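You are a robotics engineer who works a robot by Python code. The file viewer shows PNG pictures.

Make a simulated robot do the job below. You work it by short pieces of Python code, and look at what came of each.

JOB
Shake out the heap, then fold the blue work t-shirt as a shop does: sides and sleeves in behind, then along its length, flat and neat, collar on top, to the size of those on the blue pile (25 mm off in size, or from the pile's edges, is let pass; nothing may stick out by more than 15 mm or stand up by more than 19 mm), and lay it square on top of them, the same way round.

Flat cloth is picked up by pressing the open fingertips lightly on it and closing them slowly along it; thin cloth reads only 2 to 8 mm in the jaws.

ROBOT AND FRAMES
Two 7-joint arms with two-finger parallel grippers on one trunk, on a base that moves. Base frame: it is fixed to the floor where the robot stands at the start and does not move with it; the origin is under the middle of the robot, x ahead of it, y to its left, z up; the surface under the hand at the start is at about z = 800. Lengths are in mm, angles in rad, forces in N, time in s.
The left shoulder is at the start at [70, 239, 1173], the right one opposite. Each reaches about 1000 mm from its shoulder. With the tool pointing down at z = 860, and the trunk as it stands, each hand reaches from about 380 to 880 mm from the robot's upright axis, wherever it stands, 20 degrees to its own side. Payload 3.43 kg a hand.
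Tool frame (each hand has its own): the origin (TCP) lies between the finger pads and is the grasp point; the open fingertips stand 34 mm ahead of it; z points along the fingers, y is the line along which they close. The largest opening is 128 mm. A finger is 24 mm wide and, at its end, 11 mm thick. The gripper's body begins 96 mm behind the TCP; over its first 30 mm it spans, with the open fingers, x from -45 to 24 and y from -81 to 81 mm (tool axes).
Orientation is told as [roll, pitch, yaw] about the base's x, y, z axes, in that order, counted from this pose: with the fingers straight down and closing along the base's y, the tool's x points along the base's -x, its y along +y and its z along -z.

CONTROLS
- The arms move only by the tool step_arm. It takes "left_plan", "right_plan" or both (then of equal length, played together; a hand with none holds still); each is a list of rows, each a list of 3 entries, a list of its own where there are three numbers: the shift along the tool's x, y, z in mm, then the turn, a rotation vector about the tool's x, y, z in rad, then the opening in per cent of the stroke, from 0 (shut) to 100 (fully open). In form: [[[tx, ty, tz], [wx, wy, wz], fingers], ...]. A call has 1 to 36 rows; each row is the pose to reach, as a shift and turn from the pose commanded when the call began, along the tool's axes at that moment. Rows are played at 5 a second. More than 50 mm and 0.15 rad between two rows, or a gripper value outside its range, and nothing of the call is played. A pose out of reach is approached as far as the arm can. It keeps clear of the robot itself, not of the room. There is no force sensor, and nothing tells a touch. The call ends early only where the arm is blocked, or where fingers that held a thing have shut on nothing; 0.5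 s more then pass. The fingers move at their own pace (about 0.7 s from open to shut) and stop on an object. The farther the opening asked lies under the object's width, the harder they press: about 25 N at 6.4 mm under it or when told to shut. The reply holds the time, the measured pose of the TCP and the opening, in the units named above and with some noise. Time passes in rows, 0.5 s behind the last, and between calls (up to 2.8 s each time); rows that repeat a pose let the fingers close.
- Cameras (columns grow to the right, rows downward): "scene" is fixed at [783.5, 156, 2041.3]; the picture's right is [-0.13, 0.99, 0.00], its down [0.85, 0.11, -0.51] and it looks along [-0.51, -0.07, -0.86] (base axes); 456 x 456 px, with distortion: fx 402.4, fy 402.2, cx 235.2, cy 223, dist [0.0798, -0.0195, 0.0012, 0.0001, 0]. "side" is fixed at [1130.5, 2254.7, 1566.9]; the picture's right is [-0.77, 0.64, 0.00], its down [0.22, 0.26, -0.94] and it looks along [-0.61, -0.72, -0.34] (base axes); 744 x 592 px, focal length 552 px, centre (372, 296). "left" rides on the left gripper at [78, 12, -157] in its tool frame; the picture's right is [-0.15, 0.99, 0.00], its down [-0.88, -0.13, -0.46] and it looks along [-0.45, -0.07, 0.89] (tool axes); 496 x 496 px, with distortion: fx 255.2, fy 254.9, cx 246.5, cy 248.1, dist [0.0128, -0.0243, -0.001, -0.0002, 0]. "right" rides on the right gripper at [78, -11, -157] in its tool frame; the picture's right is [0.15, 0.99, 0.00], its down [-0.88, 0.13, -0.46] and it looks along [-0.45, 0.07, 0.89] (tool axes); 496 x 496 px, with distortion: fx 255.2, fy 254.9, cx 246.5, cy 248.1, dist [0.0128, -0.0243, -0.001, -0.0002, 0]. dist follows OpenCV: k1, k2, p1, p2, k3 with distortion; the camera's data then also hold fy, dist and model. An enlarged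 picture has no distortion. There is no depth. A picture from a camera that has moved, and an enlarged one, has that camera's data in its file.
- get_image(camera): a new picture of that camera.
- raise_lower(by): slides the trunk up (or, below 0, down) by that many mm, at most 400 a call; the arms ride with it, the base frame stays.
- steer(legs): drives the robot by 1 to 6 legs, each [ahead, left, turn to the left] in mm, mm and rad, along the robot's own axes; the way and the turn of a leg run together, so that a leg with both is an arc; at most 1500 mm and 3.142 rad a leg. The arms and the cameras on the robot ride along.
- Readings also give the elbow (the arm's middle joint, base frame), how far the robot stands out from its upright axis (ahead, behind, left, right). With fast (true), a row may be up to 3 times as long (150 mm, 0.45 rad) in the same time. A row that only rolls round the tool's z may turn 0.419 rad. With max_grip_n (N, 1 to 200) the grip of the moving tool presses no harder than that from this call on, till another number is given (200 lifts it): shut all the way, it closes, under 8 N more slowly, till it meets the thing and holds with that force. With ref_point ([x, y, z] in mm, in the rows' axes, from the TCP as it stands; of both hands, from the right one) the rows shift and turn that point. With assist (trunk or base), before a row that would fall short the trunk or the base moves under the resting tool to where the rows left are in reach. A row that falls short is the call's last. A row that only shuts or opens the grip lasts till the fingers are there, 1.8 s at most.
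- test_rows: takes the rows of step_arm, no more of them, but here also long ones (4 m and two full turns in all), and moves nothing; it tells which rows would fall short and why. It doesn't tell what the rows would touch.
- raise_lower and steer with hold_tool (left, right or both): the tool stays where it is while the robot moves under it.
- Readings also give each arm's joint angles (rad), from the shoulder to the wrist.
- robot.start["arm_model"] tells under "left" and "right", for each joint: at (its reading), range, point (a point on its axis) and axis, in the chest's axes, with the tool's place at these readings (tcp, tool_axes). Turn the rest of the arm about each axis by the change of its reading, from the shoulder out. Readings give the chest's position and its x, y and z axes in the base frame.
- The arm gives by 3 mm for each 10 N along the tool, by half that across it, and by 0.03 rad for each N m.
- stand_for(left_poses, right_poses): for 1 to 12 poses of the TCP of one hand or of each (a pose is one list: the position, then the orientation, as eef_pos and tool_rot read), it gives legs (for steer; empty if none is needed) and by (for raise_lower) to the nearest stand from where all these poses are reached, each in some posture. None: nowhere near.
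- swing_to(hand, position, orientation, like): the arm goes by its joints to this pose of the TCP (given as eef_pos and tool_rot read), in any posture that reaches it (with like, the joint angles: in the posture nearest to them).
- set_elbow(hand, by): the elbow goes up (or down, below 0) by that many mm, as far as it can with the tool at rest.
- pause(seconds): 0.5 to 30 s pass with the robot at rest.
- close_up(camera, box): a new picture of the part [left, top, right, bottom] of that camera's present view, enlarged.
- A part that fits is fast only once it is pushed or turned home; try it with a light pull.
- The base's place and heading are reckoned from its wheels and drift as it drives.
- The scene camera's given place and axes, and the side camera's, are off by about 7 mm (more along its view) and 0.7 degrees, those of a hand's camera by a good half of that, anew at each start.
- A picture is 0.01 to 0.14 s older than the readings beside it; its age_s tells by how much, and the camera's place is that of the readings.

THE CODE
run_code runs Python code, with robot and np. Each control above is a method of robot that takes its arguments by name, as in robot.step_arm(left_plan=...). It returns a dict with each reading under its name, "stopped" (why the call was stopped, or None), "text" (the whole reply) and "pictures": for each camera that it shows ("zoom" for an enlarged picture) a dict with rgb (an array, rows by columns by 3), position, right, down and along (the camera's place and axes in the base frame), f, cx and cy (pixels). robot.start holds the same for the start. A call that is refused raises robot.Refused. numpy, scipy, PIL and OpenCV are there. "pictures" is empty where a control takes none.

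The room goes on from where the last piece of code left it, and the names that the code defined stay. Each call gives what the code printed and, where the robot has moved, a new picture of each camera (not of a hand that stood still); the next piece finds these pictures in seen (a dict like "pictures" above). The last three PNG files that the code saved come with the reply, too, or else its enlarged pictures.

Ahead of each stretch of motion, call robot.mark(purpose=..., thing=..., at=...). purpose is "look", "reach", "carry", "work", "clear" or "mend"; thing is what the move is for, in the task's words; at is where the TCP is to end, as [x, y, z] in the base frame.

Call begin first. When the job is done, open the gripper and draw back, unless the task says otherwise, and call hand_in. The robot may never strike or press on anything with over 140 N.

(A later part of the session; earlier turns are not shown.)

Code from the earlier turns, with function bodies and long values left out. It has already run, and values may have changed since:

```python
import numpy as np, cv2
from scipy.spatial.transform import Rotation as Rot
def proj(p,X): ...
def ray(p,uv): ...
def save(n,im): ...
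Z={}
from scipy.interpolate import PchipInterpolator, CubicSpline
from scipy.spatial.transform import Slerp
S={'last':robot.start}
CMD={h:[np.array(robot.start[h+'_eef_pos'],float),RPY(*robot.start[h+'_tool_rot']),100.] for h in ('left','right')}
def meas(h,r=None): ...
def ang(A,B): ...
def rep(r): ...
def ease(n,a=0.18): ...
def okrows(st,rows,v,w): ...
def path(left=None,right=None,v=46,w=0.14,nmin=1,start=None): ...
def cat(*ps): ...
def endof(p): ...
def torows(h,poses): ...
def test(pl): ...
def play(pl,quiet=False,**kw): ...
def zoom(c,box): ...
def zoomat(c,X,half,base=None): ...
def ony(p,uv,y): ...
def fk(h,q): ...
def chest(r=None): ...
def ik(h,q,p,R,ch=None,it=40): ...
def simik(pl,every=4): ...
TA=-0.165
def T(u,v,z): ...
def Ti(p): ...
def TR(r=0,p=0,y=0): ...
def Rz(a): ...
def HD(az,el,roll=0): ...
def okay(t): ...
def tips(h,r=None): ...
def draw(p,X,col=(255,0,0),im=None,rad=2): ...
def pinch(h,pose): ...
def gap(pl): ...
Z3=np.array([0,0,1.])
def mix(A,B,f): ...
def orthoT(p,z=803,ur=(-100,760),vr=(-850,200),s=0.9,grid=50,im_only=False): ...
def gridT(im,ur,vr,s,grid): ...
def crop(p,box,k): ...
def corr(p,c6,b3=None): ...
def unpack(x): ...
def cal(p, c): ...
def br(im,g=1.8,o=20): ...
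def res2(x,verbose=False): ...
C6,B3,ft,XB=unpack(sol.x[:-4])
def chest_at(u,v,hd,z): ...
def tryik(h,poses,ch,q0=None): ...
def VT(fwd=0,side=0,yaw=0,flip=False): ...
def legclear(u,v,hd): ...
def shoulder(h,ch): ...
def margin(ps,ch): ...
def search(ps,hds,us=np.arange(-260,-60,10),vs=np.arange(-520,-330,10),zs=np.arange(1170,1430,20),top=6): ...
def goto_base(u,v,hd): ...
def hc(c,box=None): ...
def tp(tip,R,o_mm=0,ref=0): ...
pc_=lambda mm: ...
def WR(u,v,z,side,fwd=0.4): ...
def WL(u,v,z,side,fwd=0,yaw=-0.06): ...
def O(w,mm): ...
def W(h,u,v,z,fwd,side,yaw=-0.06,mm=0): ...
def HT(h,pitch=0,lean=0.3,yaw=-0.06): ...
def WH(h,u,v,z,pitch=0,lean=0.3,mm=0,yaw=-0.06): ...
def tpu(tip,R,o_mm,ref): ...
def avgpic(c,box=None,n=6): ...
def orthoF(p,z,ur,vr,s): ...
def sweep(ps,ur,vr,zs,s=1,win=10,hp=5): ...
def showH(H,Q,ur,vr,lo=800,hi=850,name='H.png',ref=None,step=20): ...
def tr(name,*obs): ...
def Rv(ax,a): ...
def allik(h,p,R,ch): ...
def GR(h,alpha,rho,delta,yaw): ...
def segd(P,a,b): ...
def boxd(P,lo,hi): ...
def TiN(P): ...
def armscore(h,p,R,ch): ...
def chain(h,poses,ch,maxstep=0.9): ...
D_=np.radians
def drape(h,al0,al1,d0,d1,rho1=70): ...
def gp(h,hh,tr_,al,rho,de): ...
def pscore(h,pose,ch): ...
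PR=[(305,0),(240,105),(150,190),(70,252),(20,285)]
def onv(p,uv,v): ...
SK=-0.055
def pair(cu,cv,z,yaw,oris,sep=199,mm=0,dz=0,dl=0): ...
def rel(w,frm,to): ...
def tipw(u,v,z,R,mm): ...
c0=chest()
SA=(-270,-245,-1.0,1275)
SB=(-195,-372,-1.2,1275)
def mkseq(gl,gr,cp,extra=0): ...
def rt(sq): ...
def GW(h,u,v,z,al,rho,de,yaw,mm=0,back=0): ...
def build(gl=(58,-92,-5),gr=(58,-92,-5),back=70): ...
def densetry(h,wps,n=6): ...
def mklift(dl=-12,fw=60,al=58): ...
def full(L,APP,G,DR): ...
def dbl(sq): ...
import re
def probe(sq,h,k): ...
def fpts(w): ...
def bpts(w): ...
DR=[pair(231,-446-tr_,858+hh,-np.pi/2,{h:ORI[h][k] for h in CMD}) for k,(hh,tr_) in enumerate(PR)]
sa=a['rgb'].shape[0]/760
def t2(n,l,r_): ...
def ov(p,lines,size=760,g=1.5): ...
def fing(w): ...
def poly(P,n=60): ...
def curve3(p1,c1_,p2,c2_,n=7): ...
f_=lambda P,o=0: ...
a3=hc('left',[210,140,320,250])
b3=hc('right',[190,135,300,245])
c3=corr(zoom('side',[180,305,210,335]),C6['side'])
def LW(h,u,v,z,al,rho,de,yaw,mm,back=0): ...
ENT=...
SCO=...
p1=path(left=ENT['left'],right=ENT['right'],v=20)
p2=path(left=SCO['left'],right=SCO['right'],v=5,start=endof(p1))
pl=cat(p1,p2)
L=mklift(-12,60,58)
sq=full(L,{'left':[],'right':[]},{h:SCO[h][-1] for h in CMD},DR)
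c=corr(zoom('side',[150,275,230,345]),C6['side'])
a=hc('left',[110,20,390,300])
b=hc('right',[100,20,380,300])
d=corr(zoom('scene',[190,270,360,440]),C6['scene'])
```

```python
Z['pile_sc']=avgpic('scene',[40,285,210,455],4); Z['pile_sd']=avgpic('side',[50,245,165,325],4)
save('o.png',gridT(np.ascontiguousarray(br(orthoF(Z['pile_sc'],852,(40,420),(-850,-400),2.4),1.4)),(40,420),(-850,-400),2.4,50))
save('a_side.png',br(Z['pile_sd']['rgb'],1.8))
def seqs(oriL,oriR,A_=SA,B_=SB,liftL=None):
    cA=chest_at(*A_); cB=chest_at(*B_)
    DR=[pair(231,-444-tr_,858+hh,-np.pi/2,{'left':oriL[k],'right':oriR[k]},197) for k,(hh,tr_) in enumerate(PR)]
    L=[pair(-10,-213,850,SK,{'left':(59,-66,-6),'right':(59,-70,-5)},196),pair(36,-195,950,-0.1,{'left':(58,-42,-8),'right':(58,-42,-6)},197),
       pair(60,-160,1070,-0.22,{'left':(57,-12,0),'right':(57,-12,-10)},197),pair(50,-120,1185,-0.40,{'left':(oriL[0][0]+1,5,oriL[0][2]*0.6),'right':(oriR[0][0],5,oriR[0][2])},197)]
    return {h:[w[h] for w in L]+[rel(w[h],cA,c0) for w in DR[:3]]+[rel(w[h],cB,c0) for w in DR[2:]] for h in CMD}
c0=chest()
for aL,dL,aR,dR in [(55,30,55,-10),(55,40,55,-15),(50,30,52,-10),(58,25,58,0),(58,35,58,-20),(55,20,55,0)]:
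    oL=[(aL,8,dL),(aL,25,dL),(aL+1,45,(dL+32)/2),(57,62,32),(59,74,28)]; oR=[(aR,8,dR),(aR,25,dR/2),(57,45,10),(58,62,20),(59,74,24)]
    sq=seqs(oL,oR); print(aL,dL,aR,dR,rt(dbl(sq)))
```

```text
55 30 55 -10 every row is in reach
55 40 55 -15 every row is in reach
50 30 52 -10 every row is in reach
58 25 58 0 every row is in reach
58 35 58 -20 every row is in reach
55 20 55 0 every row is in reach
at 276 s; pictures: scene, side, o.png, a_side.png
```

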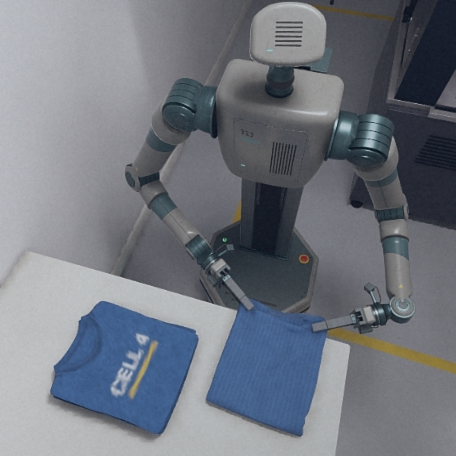

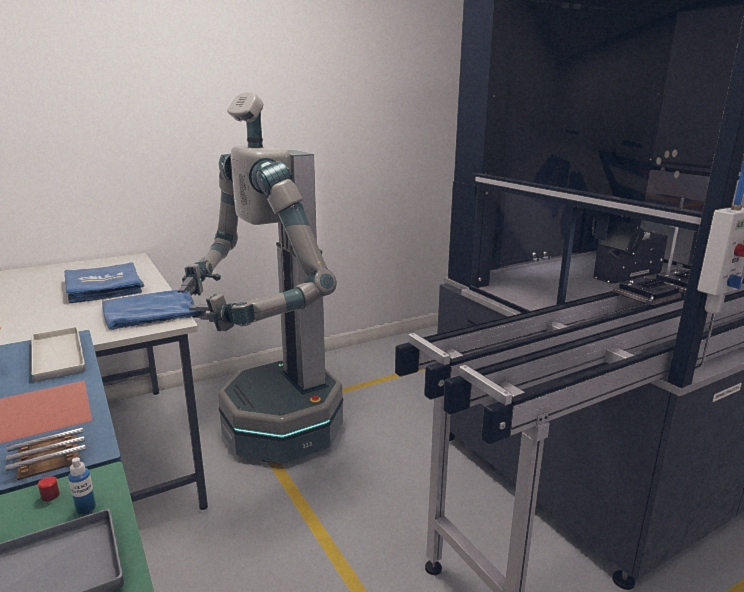

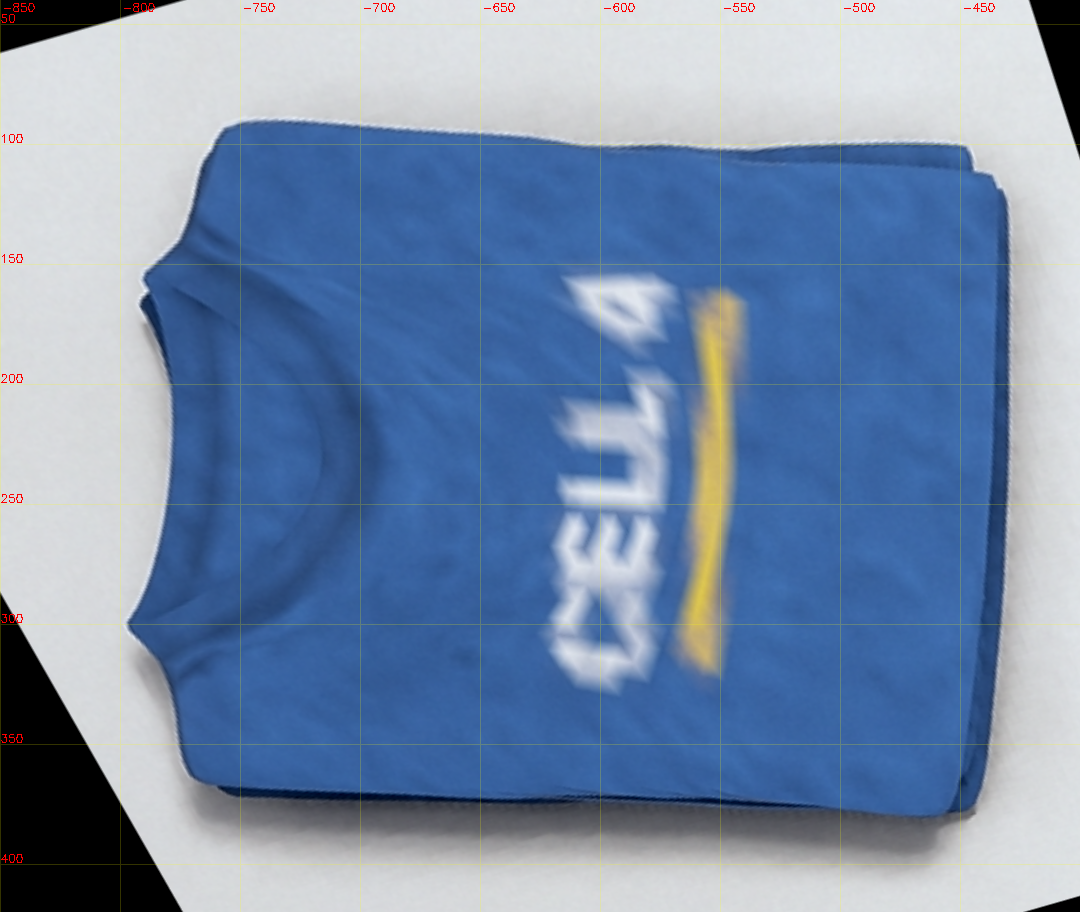

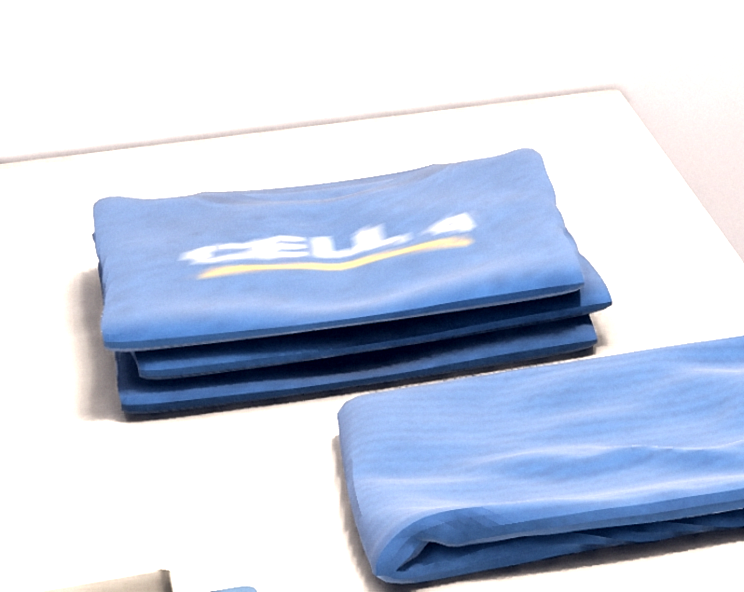

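```python
ps,pd=Z['pile_sc'],Z['pile_sd']
def scuv(u,v,z=852): return proj(ps,T(u,v,z)[None])[0]
for n,s_,d_ in [('top near fold',(113,-437),(581,292)),('top far fold',(378,-455),(104,345)),('mid near fold',(101,-447),(611,305)),('mid far fold',(363,-448),(140,375)),('bot near fold',(120,-431),(598,346)),('bot far fold',(375,-443),(123,410)),('top near sh',(92,-756),(538,151)),('top far sh',(365,-770),(96,200))]:
    tr(n,(ps,scuv(*s_)),(pd,np.array(d_,float)))
robot.mark(purpose='reach',thing='blue work t-shirt: the two shoulder corners',at=SCO['left'][-1][0].tolist())
GC={'left':LW('left',-16,-116,805,59,-77,-4,SK,13),'right':LW('right',-20,-311,805,59,-85,-4,SK,13)}
pl={h:[GC[h],O(GC[h],0),O(GC[h],0),O(GC[h],0)] for h in CMD}
t=test(pl)
if okay(t): r=play(pl)
```

```text
top near fold [ 111. -440.  836.] [[-0.6, 1.6], [2.9, -1.3]]
top far fold [ 378. -457.  844.] [[-0.3, 0.6], [1.1, -0.4]]
mid near fold [  94. -453.  820.] [[-0.3, 0.8], [1.3, -0.7]]
mid far fold [ 363. -453.  822.] [[-0.3, 0.7], [1.2, -0.4]]
bot near fold [ 108. -440.  798.] [[-0.1, 0.1], [0.2, -0.3]]
bot far fold [ 375. -451.  803.] [[-0.4, 1.1], [1.8, -0.5]]
top near sh [  89. -760.  843.] [[0.3, -0.7], [-1.2, 0.2]]
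top far sh [ 365. -772.  848.] [[0.0, -0.2], [-0.4, -0.2]]
n 4 every row is in reach
t 277.6 stopped None
  left [386.2 374.9 817.3] [-1.4, 0.16, 0.33] open 9.0 q [-0.32, 0.4, 0.26, 1.79, -1.29, 1.26, -2.95] elb [-21.0, 585.0, 894.0]
  right [336.7 127.9 814.4] [1.47, 0.03, -0.76] open 8.7 q [-0.06, 0.56, -0.9, 1.97, -2.64, 0.01, -1.75] elb [-61.0, -279.0, 899.0]
at 278 s; pictures: scene, right, left, side
```

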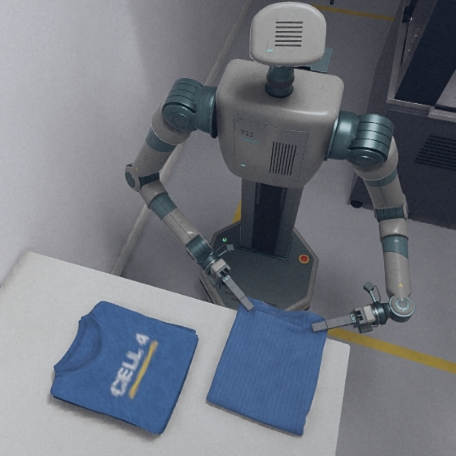

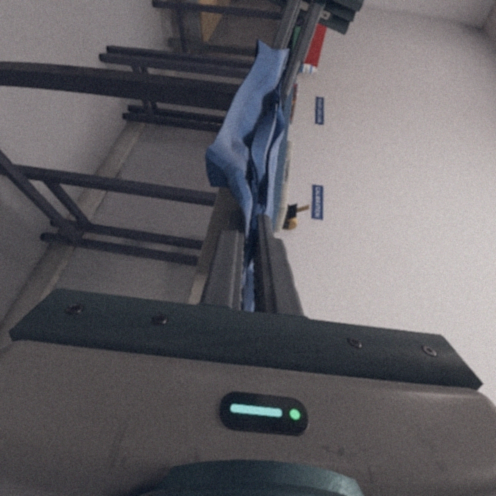

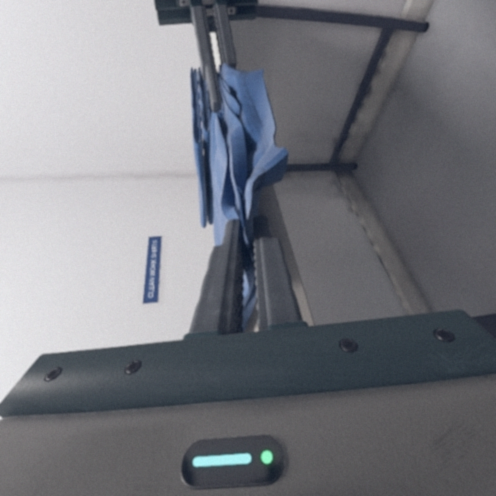

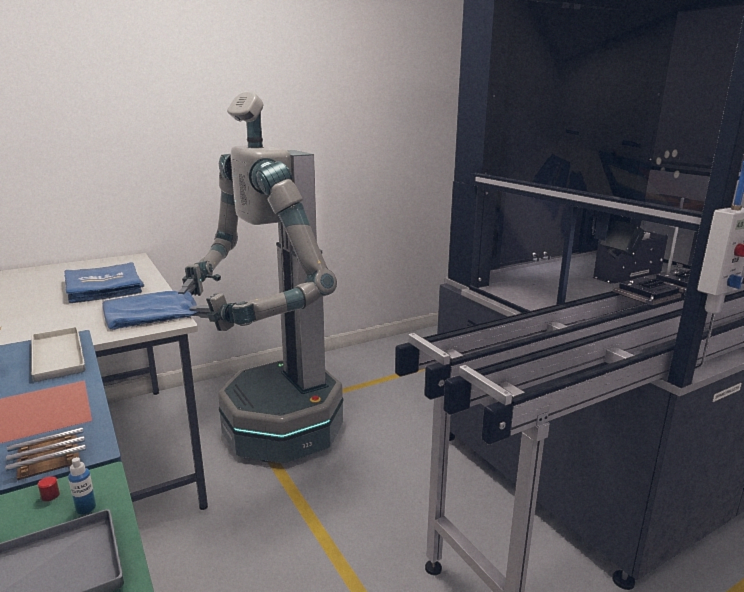

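```python
YW=-np.pi/2-0.044; FC=np.array([241.,-446.]); AX=np.array([np.cos(YW),np.sin(YW)])
PR=[(320,0),(240,105),(150,190),(70,252),(20,287)]
def mkDR(oriL,oriR): return [pair(*(FC+AX*tr_),858+hh,YW,{'left':oriL[k],'right':oriR[k]},197) for k,(hh,tr_) in enumerate(PR)]
def mkL(oriL,oriR):
    return [pair(-10,-213,850,SK*0.6,{'left':(59,-66,-6),'right':(59,-70,-5)},196),pair(36,-195,950,-0.1,{'left':(58,-42,-8),'right':(58,-42,-6)},197),
       pair(60,-160,1070,-0.22,{'left':(57,-12,0),'right':(57,-12,-10)},197),pair(50,-120,1185,-0.40,{'left':(oriL[0][0]+1,5,oriL[0][2]*0.6),'right':(oriR[0][0],5,oriR[0][2])},197)]
c0=chest()
oL=[(56,8,25),(56,25,28),(57,45,30),(58,62,32),(59,72,32)]; oR=[(56,8,-20),(56,25,-8),(57,45,8),(58,62,18),(59,74,24)]
DR=mkDR(oL,oR); L=mkL(oL,oR)
for hd in (-1.0,-1.2,-1.4):
  for u,v in [(-260,-330),(-260,-380),(-260,-430),(-220,-300),(-220,-340),(-220,-380),(-180,-340),(-300,-420)]:
    if legclear(u,v,hd)<25: continue
    cA=chest_at(u,v,hd,1275)
    sq={h:[w[h] for w in L]+[rel(w[h],cA,c0) for w in DR] for h in CMD}
    tx=robot.test_rows(**{h+'_plan':torows(h,x) for h,x in dbl(sq).items()})['text']
    print(hd,u,v,[ (m[0],m[1],m[2][:40]) for m in re.findall(r'(left|right) hand would fall short: row ([\d, ]+) \(row \d+: ([^;]*);',tx)] or tx[:60])
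```

```text
-1.0 -260 -330 [('left', '16, 17, 18', 'joint 6 at its end (1 is at the shoulder')]
-1.0 -260 -380 [('left', '18', 'joint 6 at its end (1 is at the shoulder')]
-1.0 -260 -430 every row is in reach
-1.0 -220 -300 [('left', '17, 18', 'joint 6 at its end (1 is at the shoulder')]
-1.0 -220 -340 [('left', '18', 'joint 6 at its end (1 is at the shoulder'), ('right', '11', 'joint 4 at its end (1 is at the shoulder')]
-1.0 -220 -380 [('right', '11, 12, 13', 'joint 4 at its end (1 is at the shoulder')]
-1.0 -180 -340 [('left', '18', 'joint 6 at its end (1 is at the shoulder'), ('right', '10, 11, 12, 13, 14', 'joint 4 at its end (1 is at the shoulder')]
-1.0 -300 -420 [('left', '17, 18', 'joint 6 at its end (1 is at the shoulder')]
-1.2 -260 -330 [('left', '18', 'joint 6 at its end (1 is at the shoulder')]
-1.2 -260 -380 every row is in reach
-1.2 -260 -430 [('right', '10, 11', 'the arm would meet the other arm')]
-1.2 -220 -340 every row is in reach
-1.2 -220 -380 [('right', '10', "the arm would meet the robot's body")]
-1.2 -180 -340 [('right', '11', 'joint 4 at its end (1 is at the shoulder')]
-1.2 -300 -420 [('right', '10', 'the arm would meet the other arm')]
-1.4 -260 -330 every row is in reach
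-1.4 -260 -380 [('right', '10, 11', "the arm would meet the robot's body")]
-1.4 -260 -430 [('right', '10, 11, 12', 'the arm would meet the other arm')]
-1.4 -220 -300 every row is in reach
-1.4 -220 -340 [('right', '10', "the arm would meet the robot's body")]
-1.4 -220 -380 [('right', '10, 11', "the arm would meet the robot's body")]
-1.4 -180 -340 [('right', '10, 11', "the arm would meet the robot's body")]
-1.4 -300 -420 [('right', '10, 11', "the arm would meet the robot's body")]
at 278 s; pictures: scene, side
```

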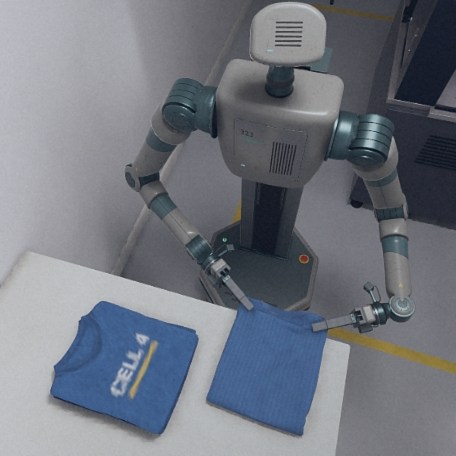

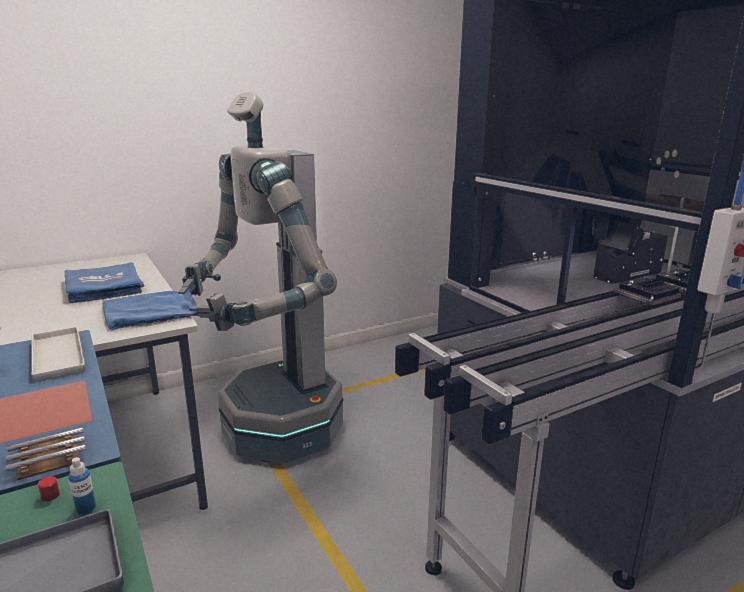

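```python
def wdraw(w,d,up=0,mm=22):
    z=w[1][:,2].copy(); z[2]=0; z/=np.linalg.norm(z); return (w[0]-d*z+up*Z3,w[1],pc_(mm))
oL=[(56,8,25),(56,25,28),(57,45,30),(58,62,33),(59,70,34)]; oR=[(54,8,-28),(55,25,-12),(57,45,6),(58,62,18),(59,74,24)]
DR=mkDR(oL,oR); L=mkL(oL,oR)
WD={h:wdraw(DR[-1][h],60) for h in CMD}
for hd in (-1.15,-1.25,-1.35):
  for u in (-270,-240,-210):
    row=[]
    for v in (-280,-305,-330,-355,-380,-405):
        if legclear(u,v,hd)<25: row.append('leg'); continue
        cA=chest_at(u,v,hd,1275)
        sq={h:[w[h] for w in L]+[rel(w[h],cA,c0) for w in DR+[WD]] for h in CMD}
        tx=robot.test_rows(**{h+'_plan':torows(h,x) for h,x in dbl(sq).items()})['text']
        row.append(''.join(m[0][0].upper()+m[1][:2] for m in re.findall(r'(left|right) hand would fall short: row ([\d, ]+) \(row \d+: ([^;]*);',tx)) or 'ok')
    print(hd,u,row)
```

```text
-1.15 -270 ['L16', 'L17', 'L18', 'L18', 'L19', 'L19']
-1.15 -240 ['L17', 'L18', 'L18', 'L19', 'L20', 'L20']
-1.15 -210 ['leg', 'leg', 'L19', 'L20', 'L20', 'R10']
-1.25 -270 ['L17', 'L18', 'L18', 'L19', 'L19', 'L20R10']
-1.25 -240 ['L18', 'L18', 'L19', 'L20', 'L20', 'R10']
-1.25 -210 ['leg', 'leg', 'L20', 'L20', 'R10', 'R10']
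-1.35 -270 ['L18', 'L18', 'L19', 'L19', 'L20R10', 'R10']
-1.35 -240 ['leg', 'L19', 'L20', 'L20', 'R10', 'R10']
-1.35 -210 ['leg', 'L20', 'L20', 'ok', 'R10', 'R10']
at 278 s; pictures: scene, side
```

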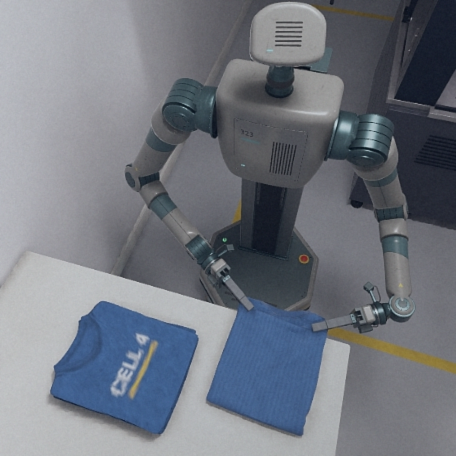

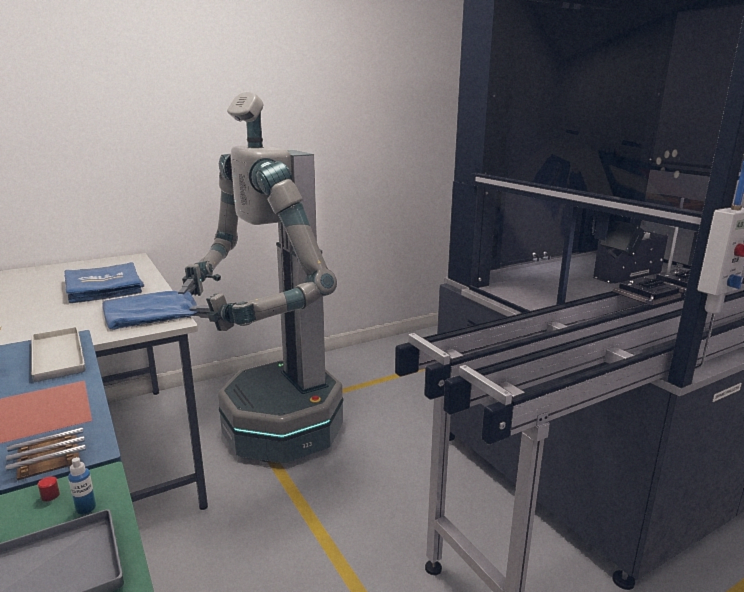

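```python
oL=[(57,8,20),(57,25,24),(58,45,26),(58,62,28),(59,74,27)]; oR=[(57,8,-10),(57,25,-2),(58,45,10),(58,62,20),(59,74,24)]
DR=mkDR(oL,oR); L=mkL(oL,oR); WD={h:wdraw(DR[-1][h],60) for h in CMD}
def chk(A_,B_):
    cA=chest_at(*A_,1275); cB=chest_at(*B_,1275)
    sq={h:[w[h] for w in L]+[rel(w[h],cA,c0) for w in DR[:3]]+[rel(w[h],cB,c0) for w in DR[2:]+[WD]] for h in CMD}
    tx=robot.test_rows(**{h+'_plan':torows(h,x) for h,x in dbl(sq).items()})['text']
    return ''.join(m[0][0].upper()+m[1][:2] for m in re.findall(r'(left|right) hand would fall short: row ([\d, ]+) \(row \d+: ([^;]*);',tx)) or 'ok'
B0=(-195,-430,-1.25)
for hd in (-1.0,-1.15):
  for u in (-310,-280,-250): print('A',hd,u,[(v,chk((u,v,hd),B0),round(legclear(u,v,hd))) for v in (-220,-260,-300,-340)])
A0=(-280,-275,-1.1)
for hd in (-1.1,-1.25):
  for u in (-230,-195,-165): print('B',hd,u,[(v,chk(A0,(u,v,hd))) for v in (-390,-420,-450,-480,-510)])
```

```text
A -1.0 -310 [(-220, 'L13', 72), (-260, 'L14', 93), (-300, 'ok', 115), (-340, 'ok', 136)]
A -1.0 -280 [(-220, 'L14', 46), (-260, 'ok', 68), (-300, 'ok', 90), (-340, 'ok', 111)]
A -1.0 -250 [(-220, 'ok', 21), (-260, 'ok', 43), (-300, 'ok', 64), (-340, 'ok', 86)]
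A -1.15 -310 [(-220, 'L14', 77), (-260, 'ok', 93), (-300, 'ok', 110), (-340, 'ok', 126)]
A -1.15 -280 [(-220, 'ok', 50), (-260, 'ok', 66), (-300, 'ok', 82), (-340, 'ok', 99)]
A -1.15 -250 [(-220, 'ok', 22), (-260, 'ok', 39), (-300, 'ok', 55), (-340, 'ok', 71)]
B -1.1 -230 [(-390, 'L20'), (-420, 'L21'), (-450, 'L22'), (-480, 'L22'), (-510, 'ok')]
B -1.1 -195 [(-390, 'L21'), (-420, 'L22'), (-450, 'ok'), (-480, 'ok'), (-510, 'ok')]
B -1.1 -165 [(-390, 'L22'), (-420, 'R16'), (-450, 'R16'), (-480, 'R16'), (-510, 'R16')]
B -1.25 -230 [(-390, 'L21'), (-420, 'L22'), (-450, 'ok'), (-480, 'ok'), (-510, 'ok')]
B -1.25 -195 [(-390, 'L22'), (-420, 'ok'), (-450, 'ok'), (-480, 'ok'), (-510, 'ok')]
B -1.25 -165 [(-390, 'ok'), (-420, 'ok'), (-450, 'ok'), (-480, 'ok'), (-510, 'ok')]
at 278 s; pictures: scene, side
```

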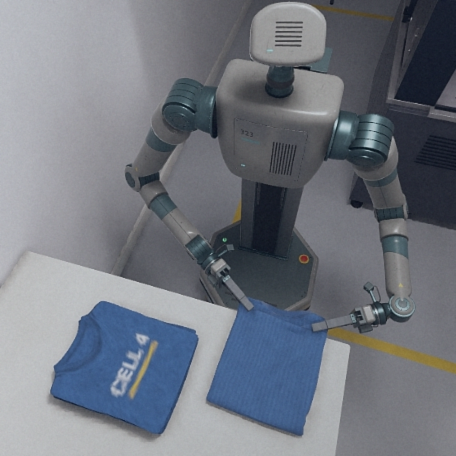

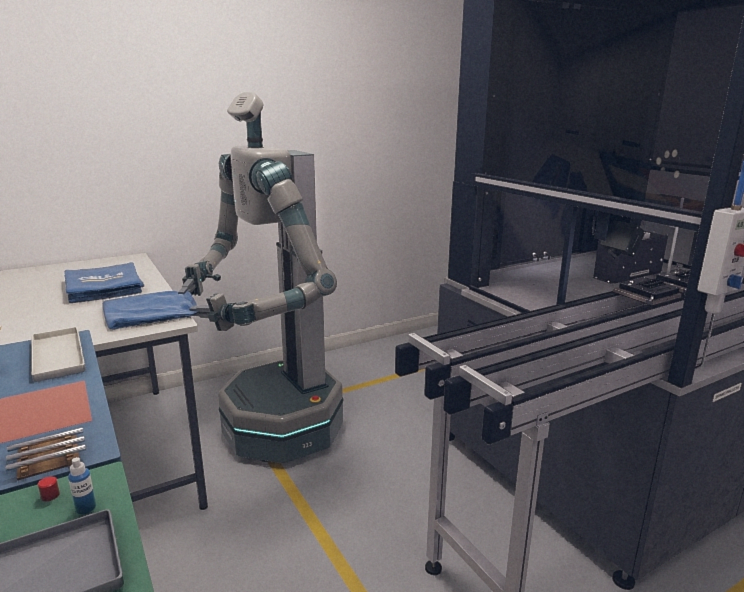

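```python
SA=(-280,-300,-1.08); SB=(-195,-475,-1.2); cA=chest_at(*SA,1275); c0l=chest_at(*Ti(np.r_[S['last']['robot x, y, heading'][:2],0])[:2],S['last']['robot x, y, heading'][2]-TA,1275)
TOP=pair(*FC,1192,YW,{'left':oL[0],'right':oR[0]},197.5)
E={h:rel(TOP[h],cA,c0l) for h in CMD}
L=[pair(-10,-213,850,SK*0.6,{'left':(59,-66,-6),'right':(59,-70,-5)},196),pair(25,-208,950,-0.06,{'left':(58,-40,-8),'right':(58,-40,-6)},197),
   pair(40,-190,1070,-0.14,{'left':(58,-10,0),'right':(58,-10,-8)},197.5),pair(15,-115,1160,-0.32,{'left':(57,6,10),'right':(57,6,-10)},197.5),E]
pl=path(left=[w['left'] for w in L],right=[w['right'] for w in L],v=30,w=0.11)
def seps(pl): return np.array([np.linalg.norm((a_[0]+34*a_[1][:,2])-(b_[0]+34*b_[1][:,2])) for a_,b_ in zip(pl['left'],pl['right'])])
def lock(pl,sep):
    "keep the fingertips at the given distance and equally far along"
    out={h:[] for h in pl}; sep=np.broadcast_to(sep,len(pl['left']))
    for a_,b_,s_ in zip(pl['left'],pl['right'],sep):
        ta,tb=a_[0]+34*a_[1][:,2],b_[0]+34*b_[1][:,2]; d_=ta-tb; n_=np.linalg.norm(d_); e_=d_/n_*(s_-n_)/2
        out['left'].append((a_[0]+e_,a_[1],a_[2])); out['right'].append((b_[0]-e_,b_[1],b_[2]))
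    return out
def duo(wps,v=30,w=0.11,start=None):
    "both hands through paired waypoints on one shared clock, splined by the fingertips"
    st=start or CMD; W_=[{h:st[h] for h in CMD}]+list(wps)
    tipf=lambda x:x[0]+34*x[1][:,2]
    d=[max(max(np.linalg.norm(tipf(W_[i+1][h])-tipf(W_[i][h])),ang(W_[i][h][1],W_[i+1][h][1])*v/w,1e-3) for h in CMD) for i in range(len(W_)-1)]
    s=np.r_[0,np.cumsum(d)]
    F={h:(PchipInterpolator(s,np.array([tipf(x[h]) for x in W_])),Slerp(s,Rot.from_matrix(np.array([x[h][1] for x in W_]))),np.array([x[h][2] for x in W_],float)) for h in CMD}
    for n in range(1,300):
        q=np.clip(ease(n)*s[-1],0,s[-1]); out={h:[(p-34*R[:,2],R,o) for p,R,o in zip(F[h][0](q),F[h][1](q).as_matrix(),np.interp(q,s,F[h][2]))] for h in CMD}
        if all(okrows(st[h],out[h],v,w) for h in CMD): return out
pl=duo(L); print(seps(pl).round(1)); n=len(pl['left']); pl=lock(pl,np.minimum(195.5+np.arange(1,n+1)*0.3,197.5))
print([round((a_[0]+34*a_[1][:,2]-b_[0]-34*b_[1][:,2])[2],1) for a_,b_ in zip(pl['left'],pl['right'])])
t=test(pl)
if okay(t):
    robot.mark(purpose='carry',thing='blue work t-shirt, folded',at=E['left'][0].tolist())
    r=play(pl)
    c=zoom('side',[100,150,300,350]); save('a_side.png',br(c['rgb'],1.5))
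    d=zoom('scene',[260,230,456,456]); save('a_sc.png',cv2.resize(br(d['rgb'],1.5),None,fx=1.6,fy=1.6,interpolation=cv2.INTER_CUBIC))
```

```text
[194.4 194.8 195.4 195.9 196.2 196.3 196.4 196.4 196.7 197.2 197.6 198.  198.1 198.  197.7 197.1 196.6 196.4 196.7 197.4 198.  198.5 198.7 198.7 198.5 198.1
 197.8 197.6 197.5]
[np.float64(-0.1), np.float64(-0.1), np.float64(-0.0), np.float64(-0.0), np.float64(0.0), np.float64(0.0), np.float64(0.0), np.float64(0.0), np.float64(0.0), np.float64(-0.0), np.float64(0.0), np.float64(0.0), np.float64(-0.0), np.float64(-0.0), np.float64(-0.0), np.float64(-0.0), np.float64(0.0), np.float64(-0.0), np.float64(0.0), np.float64(0.0), np.float64(0.0), np.float64(0.0), np.float64(-0.0), np.float64(-0.0), np.float64(0.0), np.float64(-0.0), np.float64(-0.0), np.float64(0.0), np.float64(-0.0)]
n 29 every row is in reach
t 285.1 stopped None
  left [ 444.1  603.8 1211.5] [0.22, 0.94, 1.41] open 9.0 q [0.85, 1.36, -0.46, 1.49, -0.71, 2.0, -1.22] elb [205.0, 796.0, 1230.0]
  right [ 295.1  399.5 1208.9] [-0.25, 1.0, -2.3] open 8.4 q [1.21, -0.22, -1.16, 2.32, -2.43, 1.6, 1.04] elb [376.0, -10.0, 1143.0]
at 286 s; pictures: scene, right, left, side, a_side.png, a_sc.png
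```

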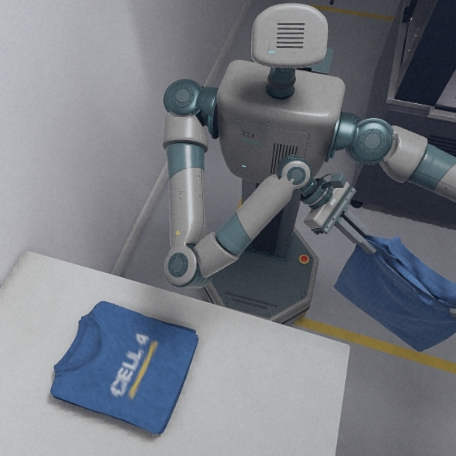

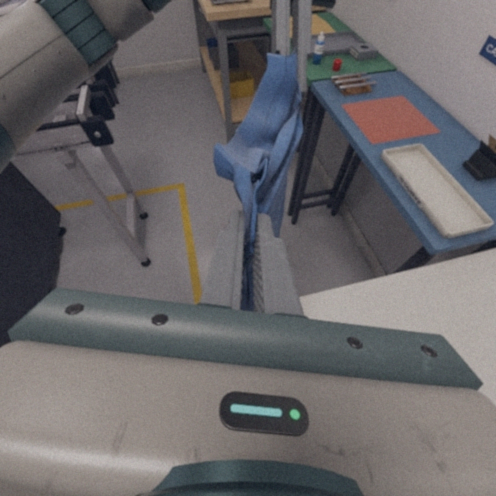

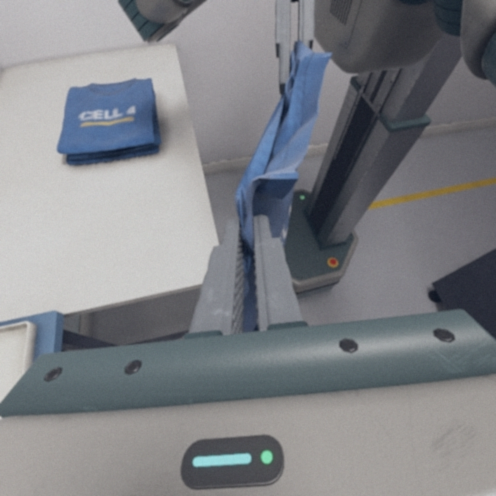

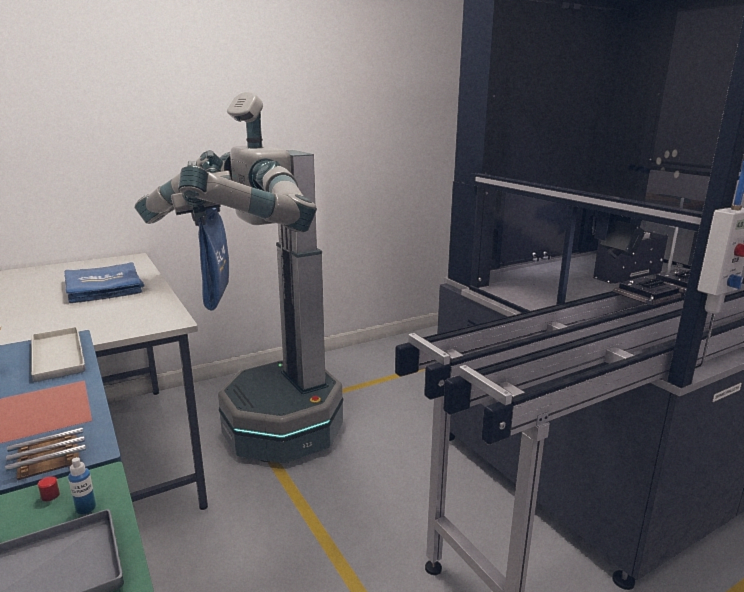

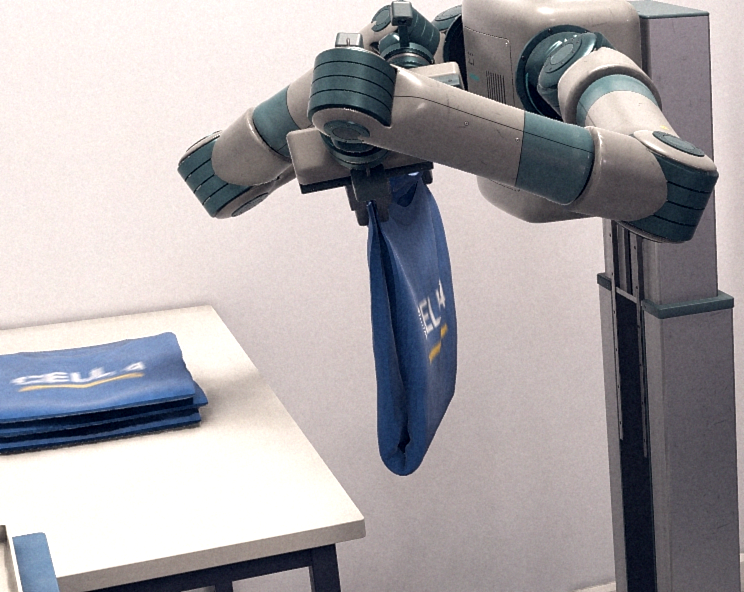

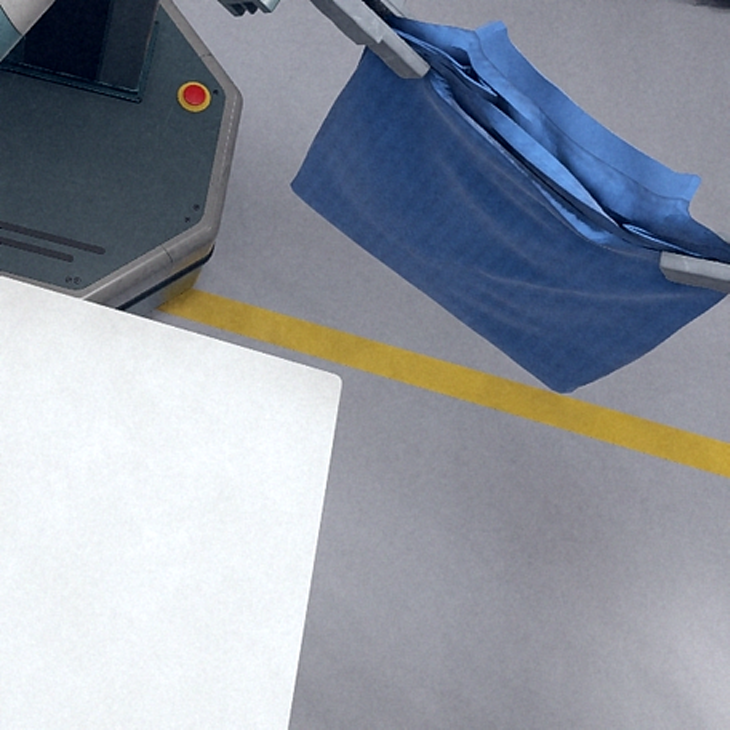

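```python
cs=corr(c,C6['side']); ds=corr(d,C6['scene'])
tr('foldL',(ds,np.array([567,391])/1.6),(cs,np.array([402,473.])))
tr('foldR',(ds,np.array([293,186])/1.6),(cs,np.array([449,402.])))
for h in CMD: p,R=meas(h); print(h,Ti(p+34*R[:,2]).round(1))
for f in np.linspace(0,1,6): print(round(legclear(-435+155*f,-357+57*f,-1.08*f)),end=' ')
```

```text
foldL [-11. 171. 902.] [[0.6, -2.3], [-2.7, 1.3]]
foldR [-137.  -78.  889.] [[0.8, -2.5], [-2.7, 1.5]]
left [ -17.7  121.4 1191.8]
right [-116.3  -49.8 1191.2]
235 219 175 128 120 87
at 286 s; pictures: none, as the robot has not moved
```

```python
robot.mark(purpose='carry',thing='blue work t-shirt, folded: to the blue pile',at=TOP['left'][0].tolist())
r=goto_base(*SA); rep(r)
for h in CMD: p,R=meas(h); print(h,Ti(p+34*R[:,2]).round(1),Ti(TOP[h][0]+34*TOP[h][1][:,2]).round(1))
c=zoom('side',[20,150,220,330]); save('a_side.png',br(c['rgb'],1.5))
d=zoom('scene',[30,256,230,456]); save('a_sc.png',cv2.resize(br(d['rgb'],1.5),None,fx=1.6,fy=1.6,interpolation=cv2.INTER_CUBIC))
```

```text
base [-282.14 -301.33    0.  ] -1.069 None
t 289.3 stopped None
  left [ 717.   -37.5 1211.3] [0.22, 0.94, 0.33] open 8.7 q [0.85, 1.37, -0.46, 1.5, -0.71, 1.99, -1.23] elb [776.0, 265.0, 1230.0]
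  right [ 467.6   -2.  1209.2] [-0.26, 1.0, 2.9] open 8.4 q [1.21, -0.22, -1.16, 2.32, -2.43, 1.6, 1.04] elb [144.0, -265.0, 1143.0]
left [ 337.1 -445.9 1191.7] [ 339.7 -450.3 1192. ]
right [ 140.6 -439.  1191.5] [ 142.3 -441.7 1192. ]
at 290 s; pictures: scene, right, left, side, a_side.png, a_sc.png
```

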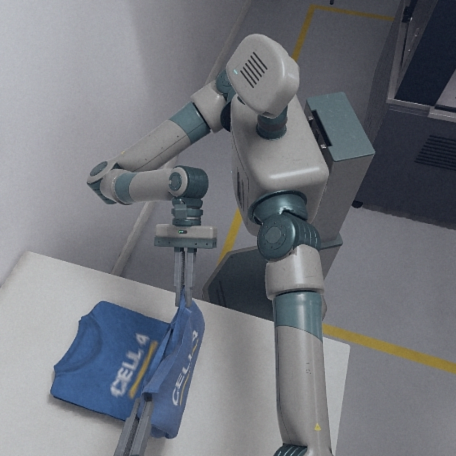

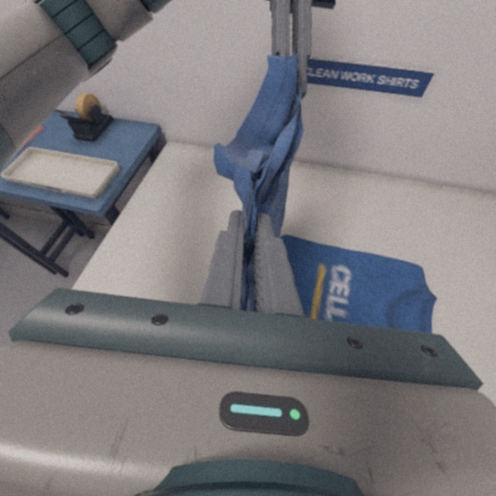

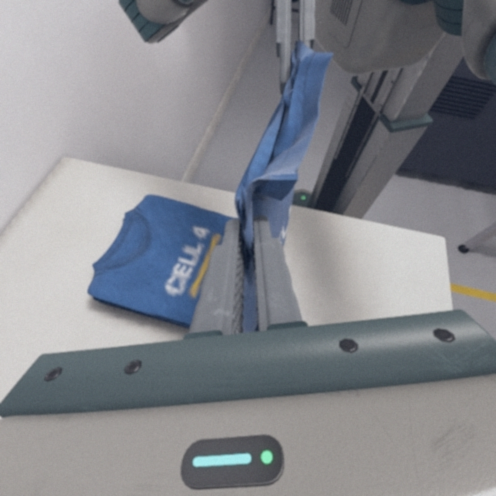

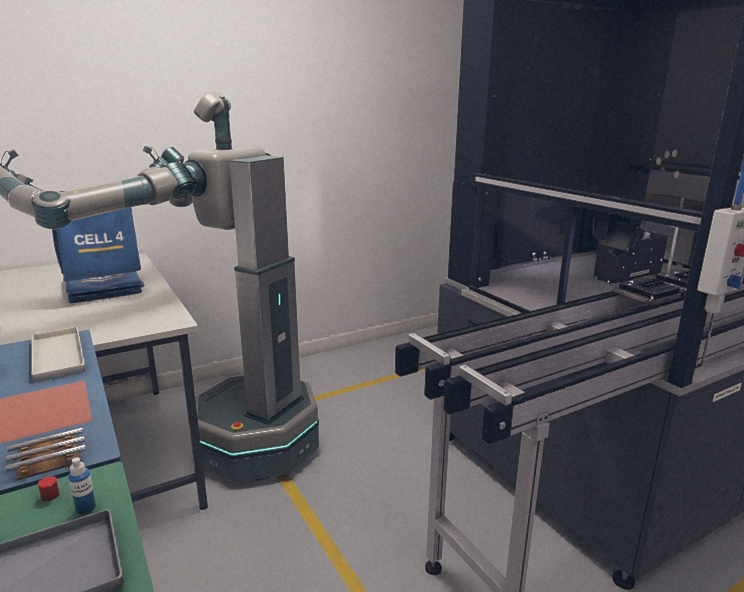

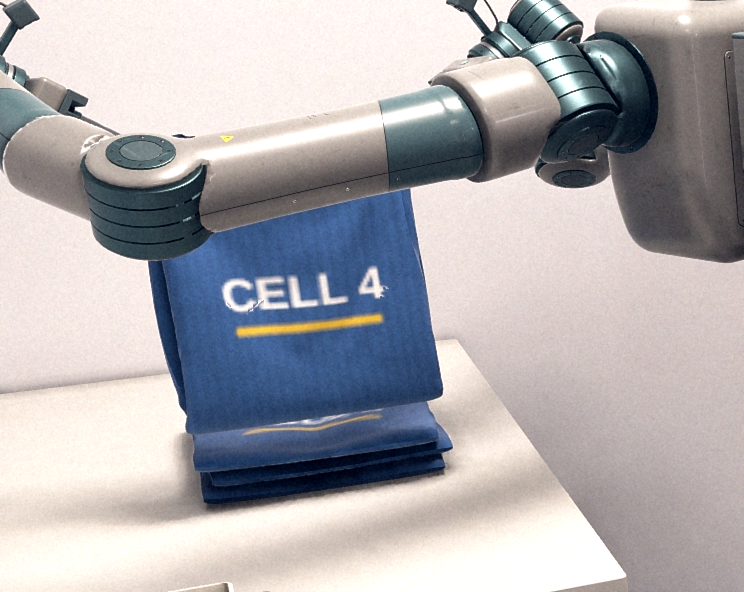

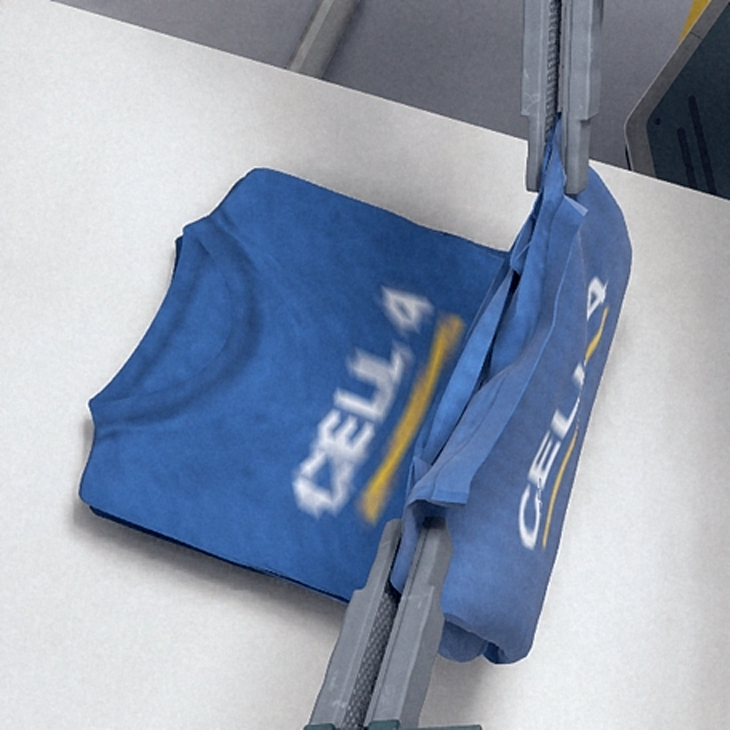

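```python
A=avgpic('left',[70,170,250,350],3); B=avgpic('right',[270,180,450,360],3)
ur=(40,420); vr=(-850,-400)
ims=[gridT(np.ascontiguousarray(br(orthoF(p,852,ur,vr,1.6),1.5)),ur,vr,1.6,50) for p in (A,B,Z['pile_sc'])]
save('o.png',np.hstack(ims))
cs=corr(c,C6['side']); ds=corr(d,C6['scene'])
def fing2(h):
    p,R=meas(h); o=S['last'][h+'_opening']/2
    return [([p+R@np.array([x,sy*(o+t_),zz]) for x,zz in ((-12,0),(-12,34),(12,34),(12,0))],(255,255,0)) for sy in (-1,1) for t_ in (0,11)]
d2=corr(zoom('scene',[120,280,230,450]),C6['scene'])
save('a_sc.png',ov(d2,fing2('left')+fing2('right'),1100))
c2=corr(zoom('side',[50,225,160,310]),C6['side']); save('a_side.png',br(c2['rgb'],1.8))
```

```text
at 292 s; pictures: a_sc.png, a_side.png
```

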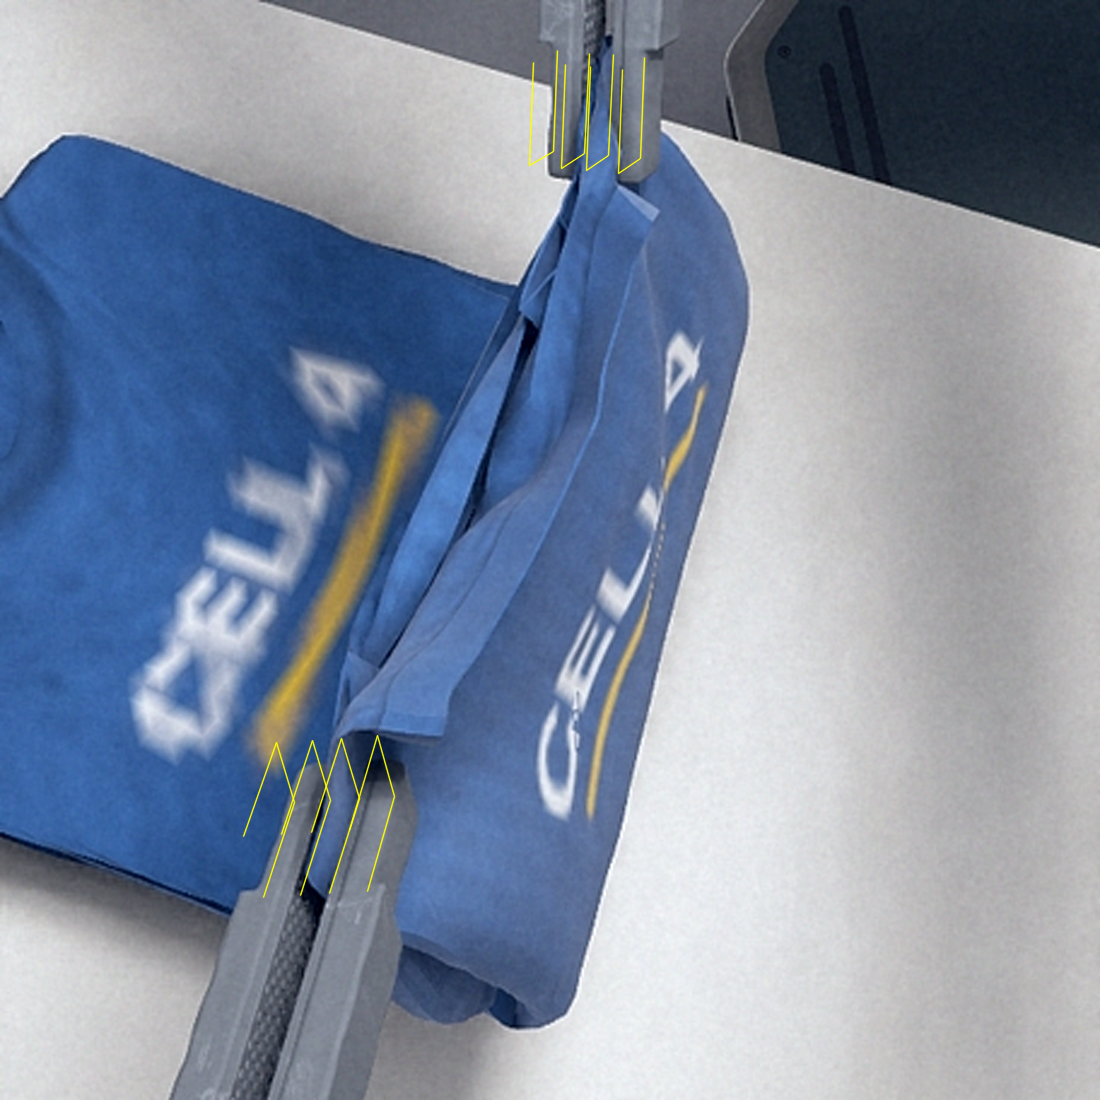

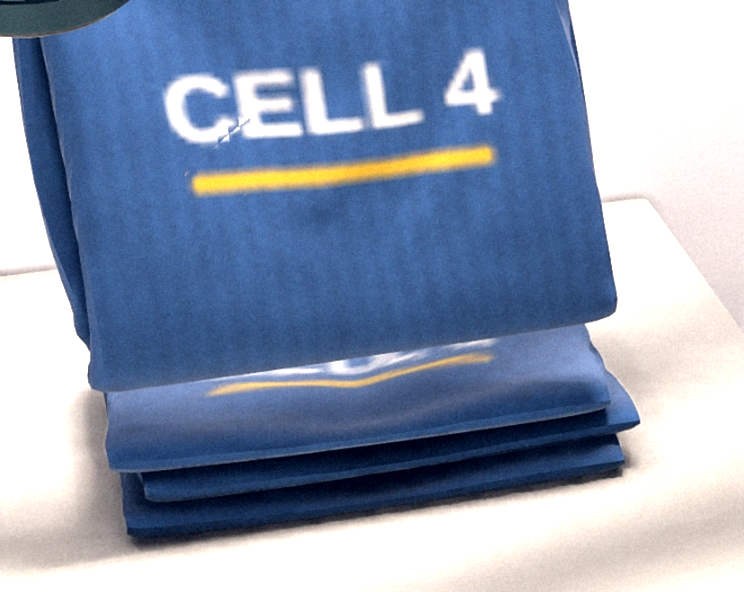

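```python
ur=(60,400); vr=(-830,-480)
ims=[gridT(np.ascontiguousarray(br(orthoF(p,852,ur,vr,1.5),1.5)),ur,vr,1.5,50) for p in (A,B,Z['pile_sc'])]
save('o2.png',np.hstack(ims))
def reg(p,ref,ur,vr,z=853,s=2):
    g=lambda x:cv2.GaussianBlur(x[...,0]+x[...,1]-0.8*x[...,2],(0,0),2)
    I=g(orthoF(p,z,ur,vr,s)); J=g(orthoF(ref,z,(ur[0]-25,ur[1]+25),(vr[0]-25,vr[1]+25),s))
    m=cv2.matchTemplate(J,I,cv2.TM_CCOEFF_NORMED); i,j=np.unravel_index(m.argmax(),m.shape); return (i/s-25,j/s-25,round(float(m.max()),2))
for z in (848,856):
  for nm,p,bx in [('L print',A,((160,320),(-630,-565))),('L neck near',A,((80,190),(-810,-730))),('L neck far',A,((270,375),(-810,-740))),('R print',B,((240,340),(-635,-535))),('R far',B,((280,385),(-810,-730)))]:
    print(z,nm,reg(p,Z['pile_sc'],*bx,z=z))
tr('foldL',(d2,np.array([545,1027])*456/1100),(c2,np.array([92,388.])))
tr('foldR',(d2,np.array([745,330])*456/1100),(c2,np.array([616,312.])))
tr('barL',(d2,np.array([591,818])*456/1100),(c2,np.array([193,185.])))
tr('barR',(d2,np.array([702,388])*456/1100),(c2,np.array([494,155.])))
```

```text
848 L print (np.float64(5.0), np.float64(6.5), 0.96)
848 L neck near (np.float64(7.5), np.float64(1.0), 0.98)
848 L neck far (np.float64(4.0), np.float64(5.0), 0.97)
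848 R print (np.float64(-2.0), np.float64(6.5), 0.97)
848 R far (np.float64(3.5), np.float64(7.0), 0.92)
856 L print (np.float64(3.0), np.float64(6.5), 0.97)
856 L neck near (np.float64(4.5), np.float64(-1.0), 0.98)
856 L neck far (np.float64(2.0), np.float64(3.5), 0.95)
856 R print (np.float64(2.5), np.float64(7.0), 0.98)
856 R far (np.float64(7.5), np.float64(6.5), 0.87)
foldL [ 379. -404.  906.] [[-0.2, 0.6], [0.9, -0.4]]
foldR [ 104. -414.  902.] [[0.4, -1.2], [-2.3, 0.6]]
barL [ 313. -395. 1015.] [[0.5, -1.6], [-2.7, 0.3]]
barR [ 157. -407. 1008.] [[0.4, -1.2], [-2.1, 0.4]]
at 292 s; pictures: o2.png
```

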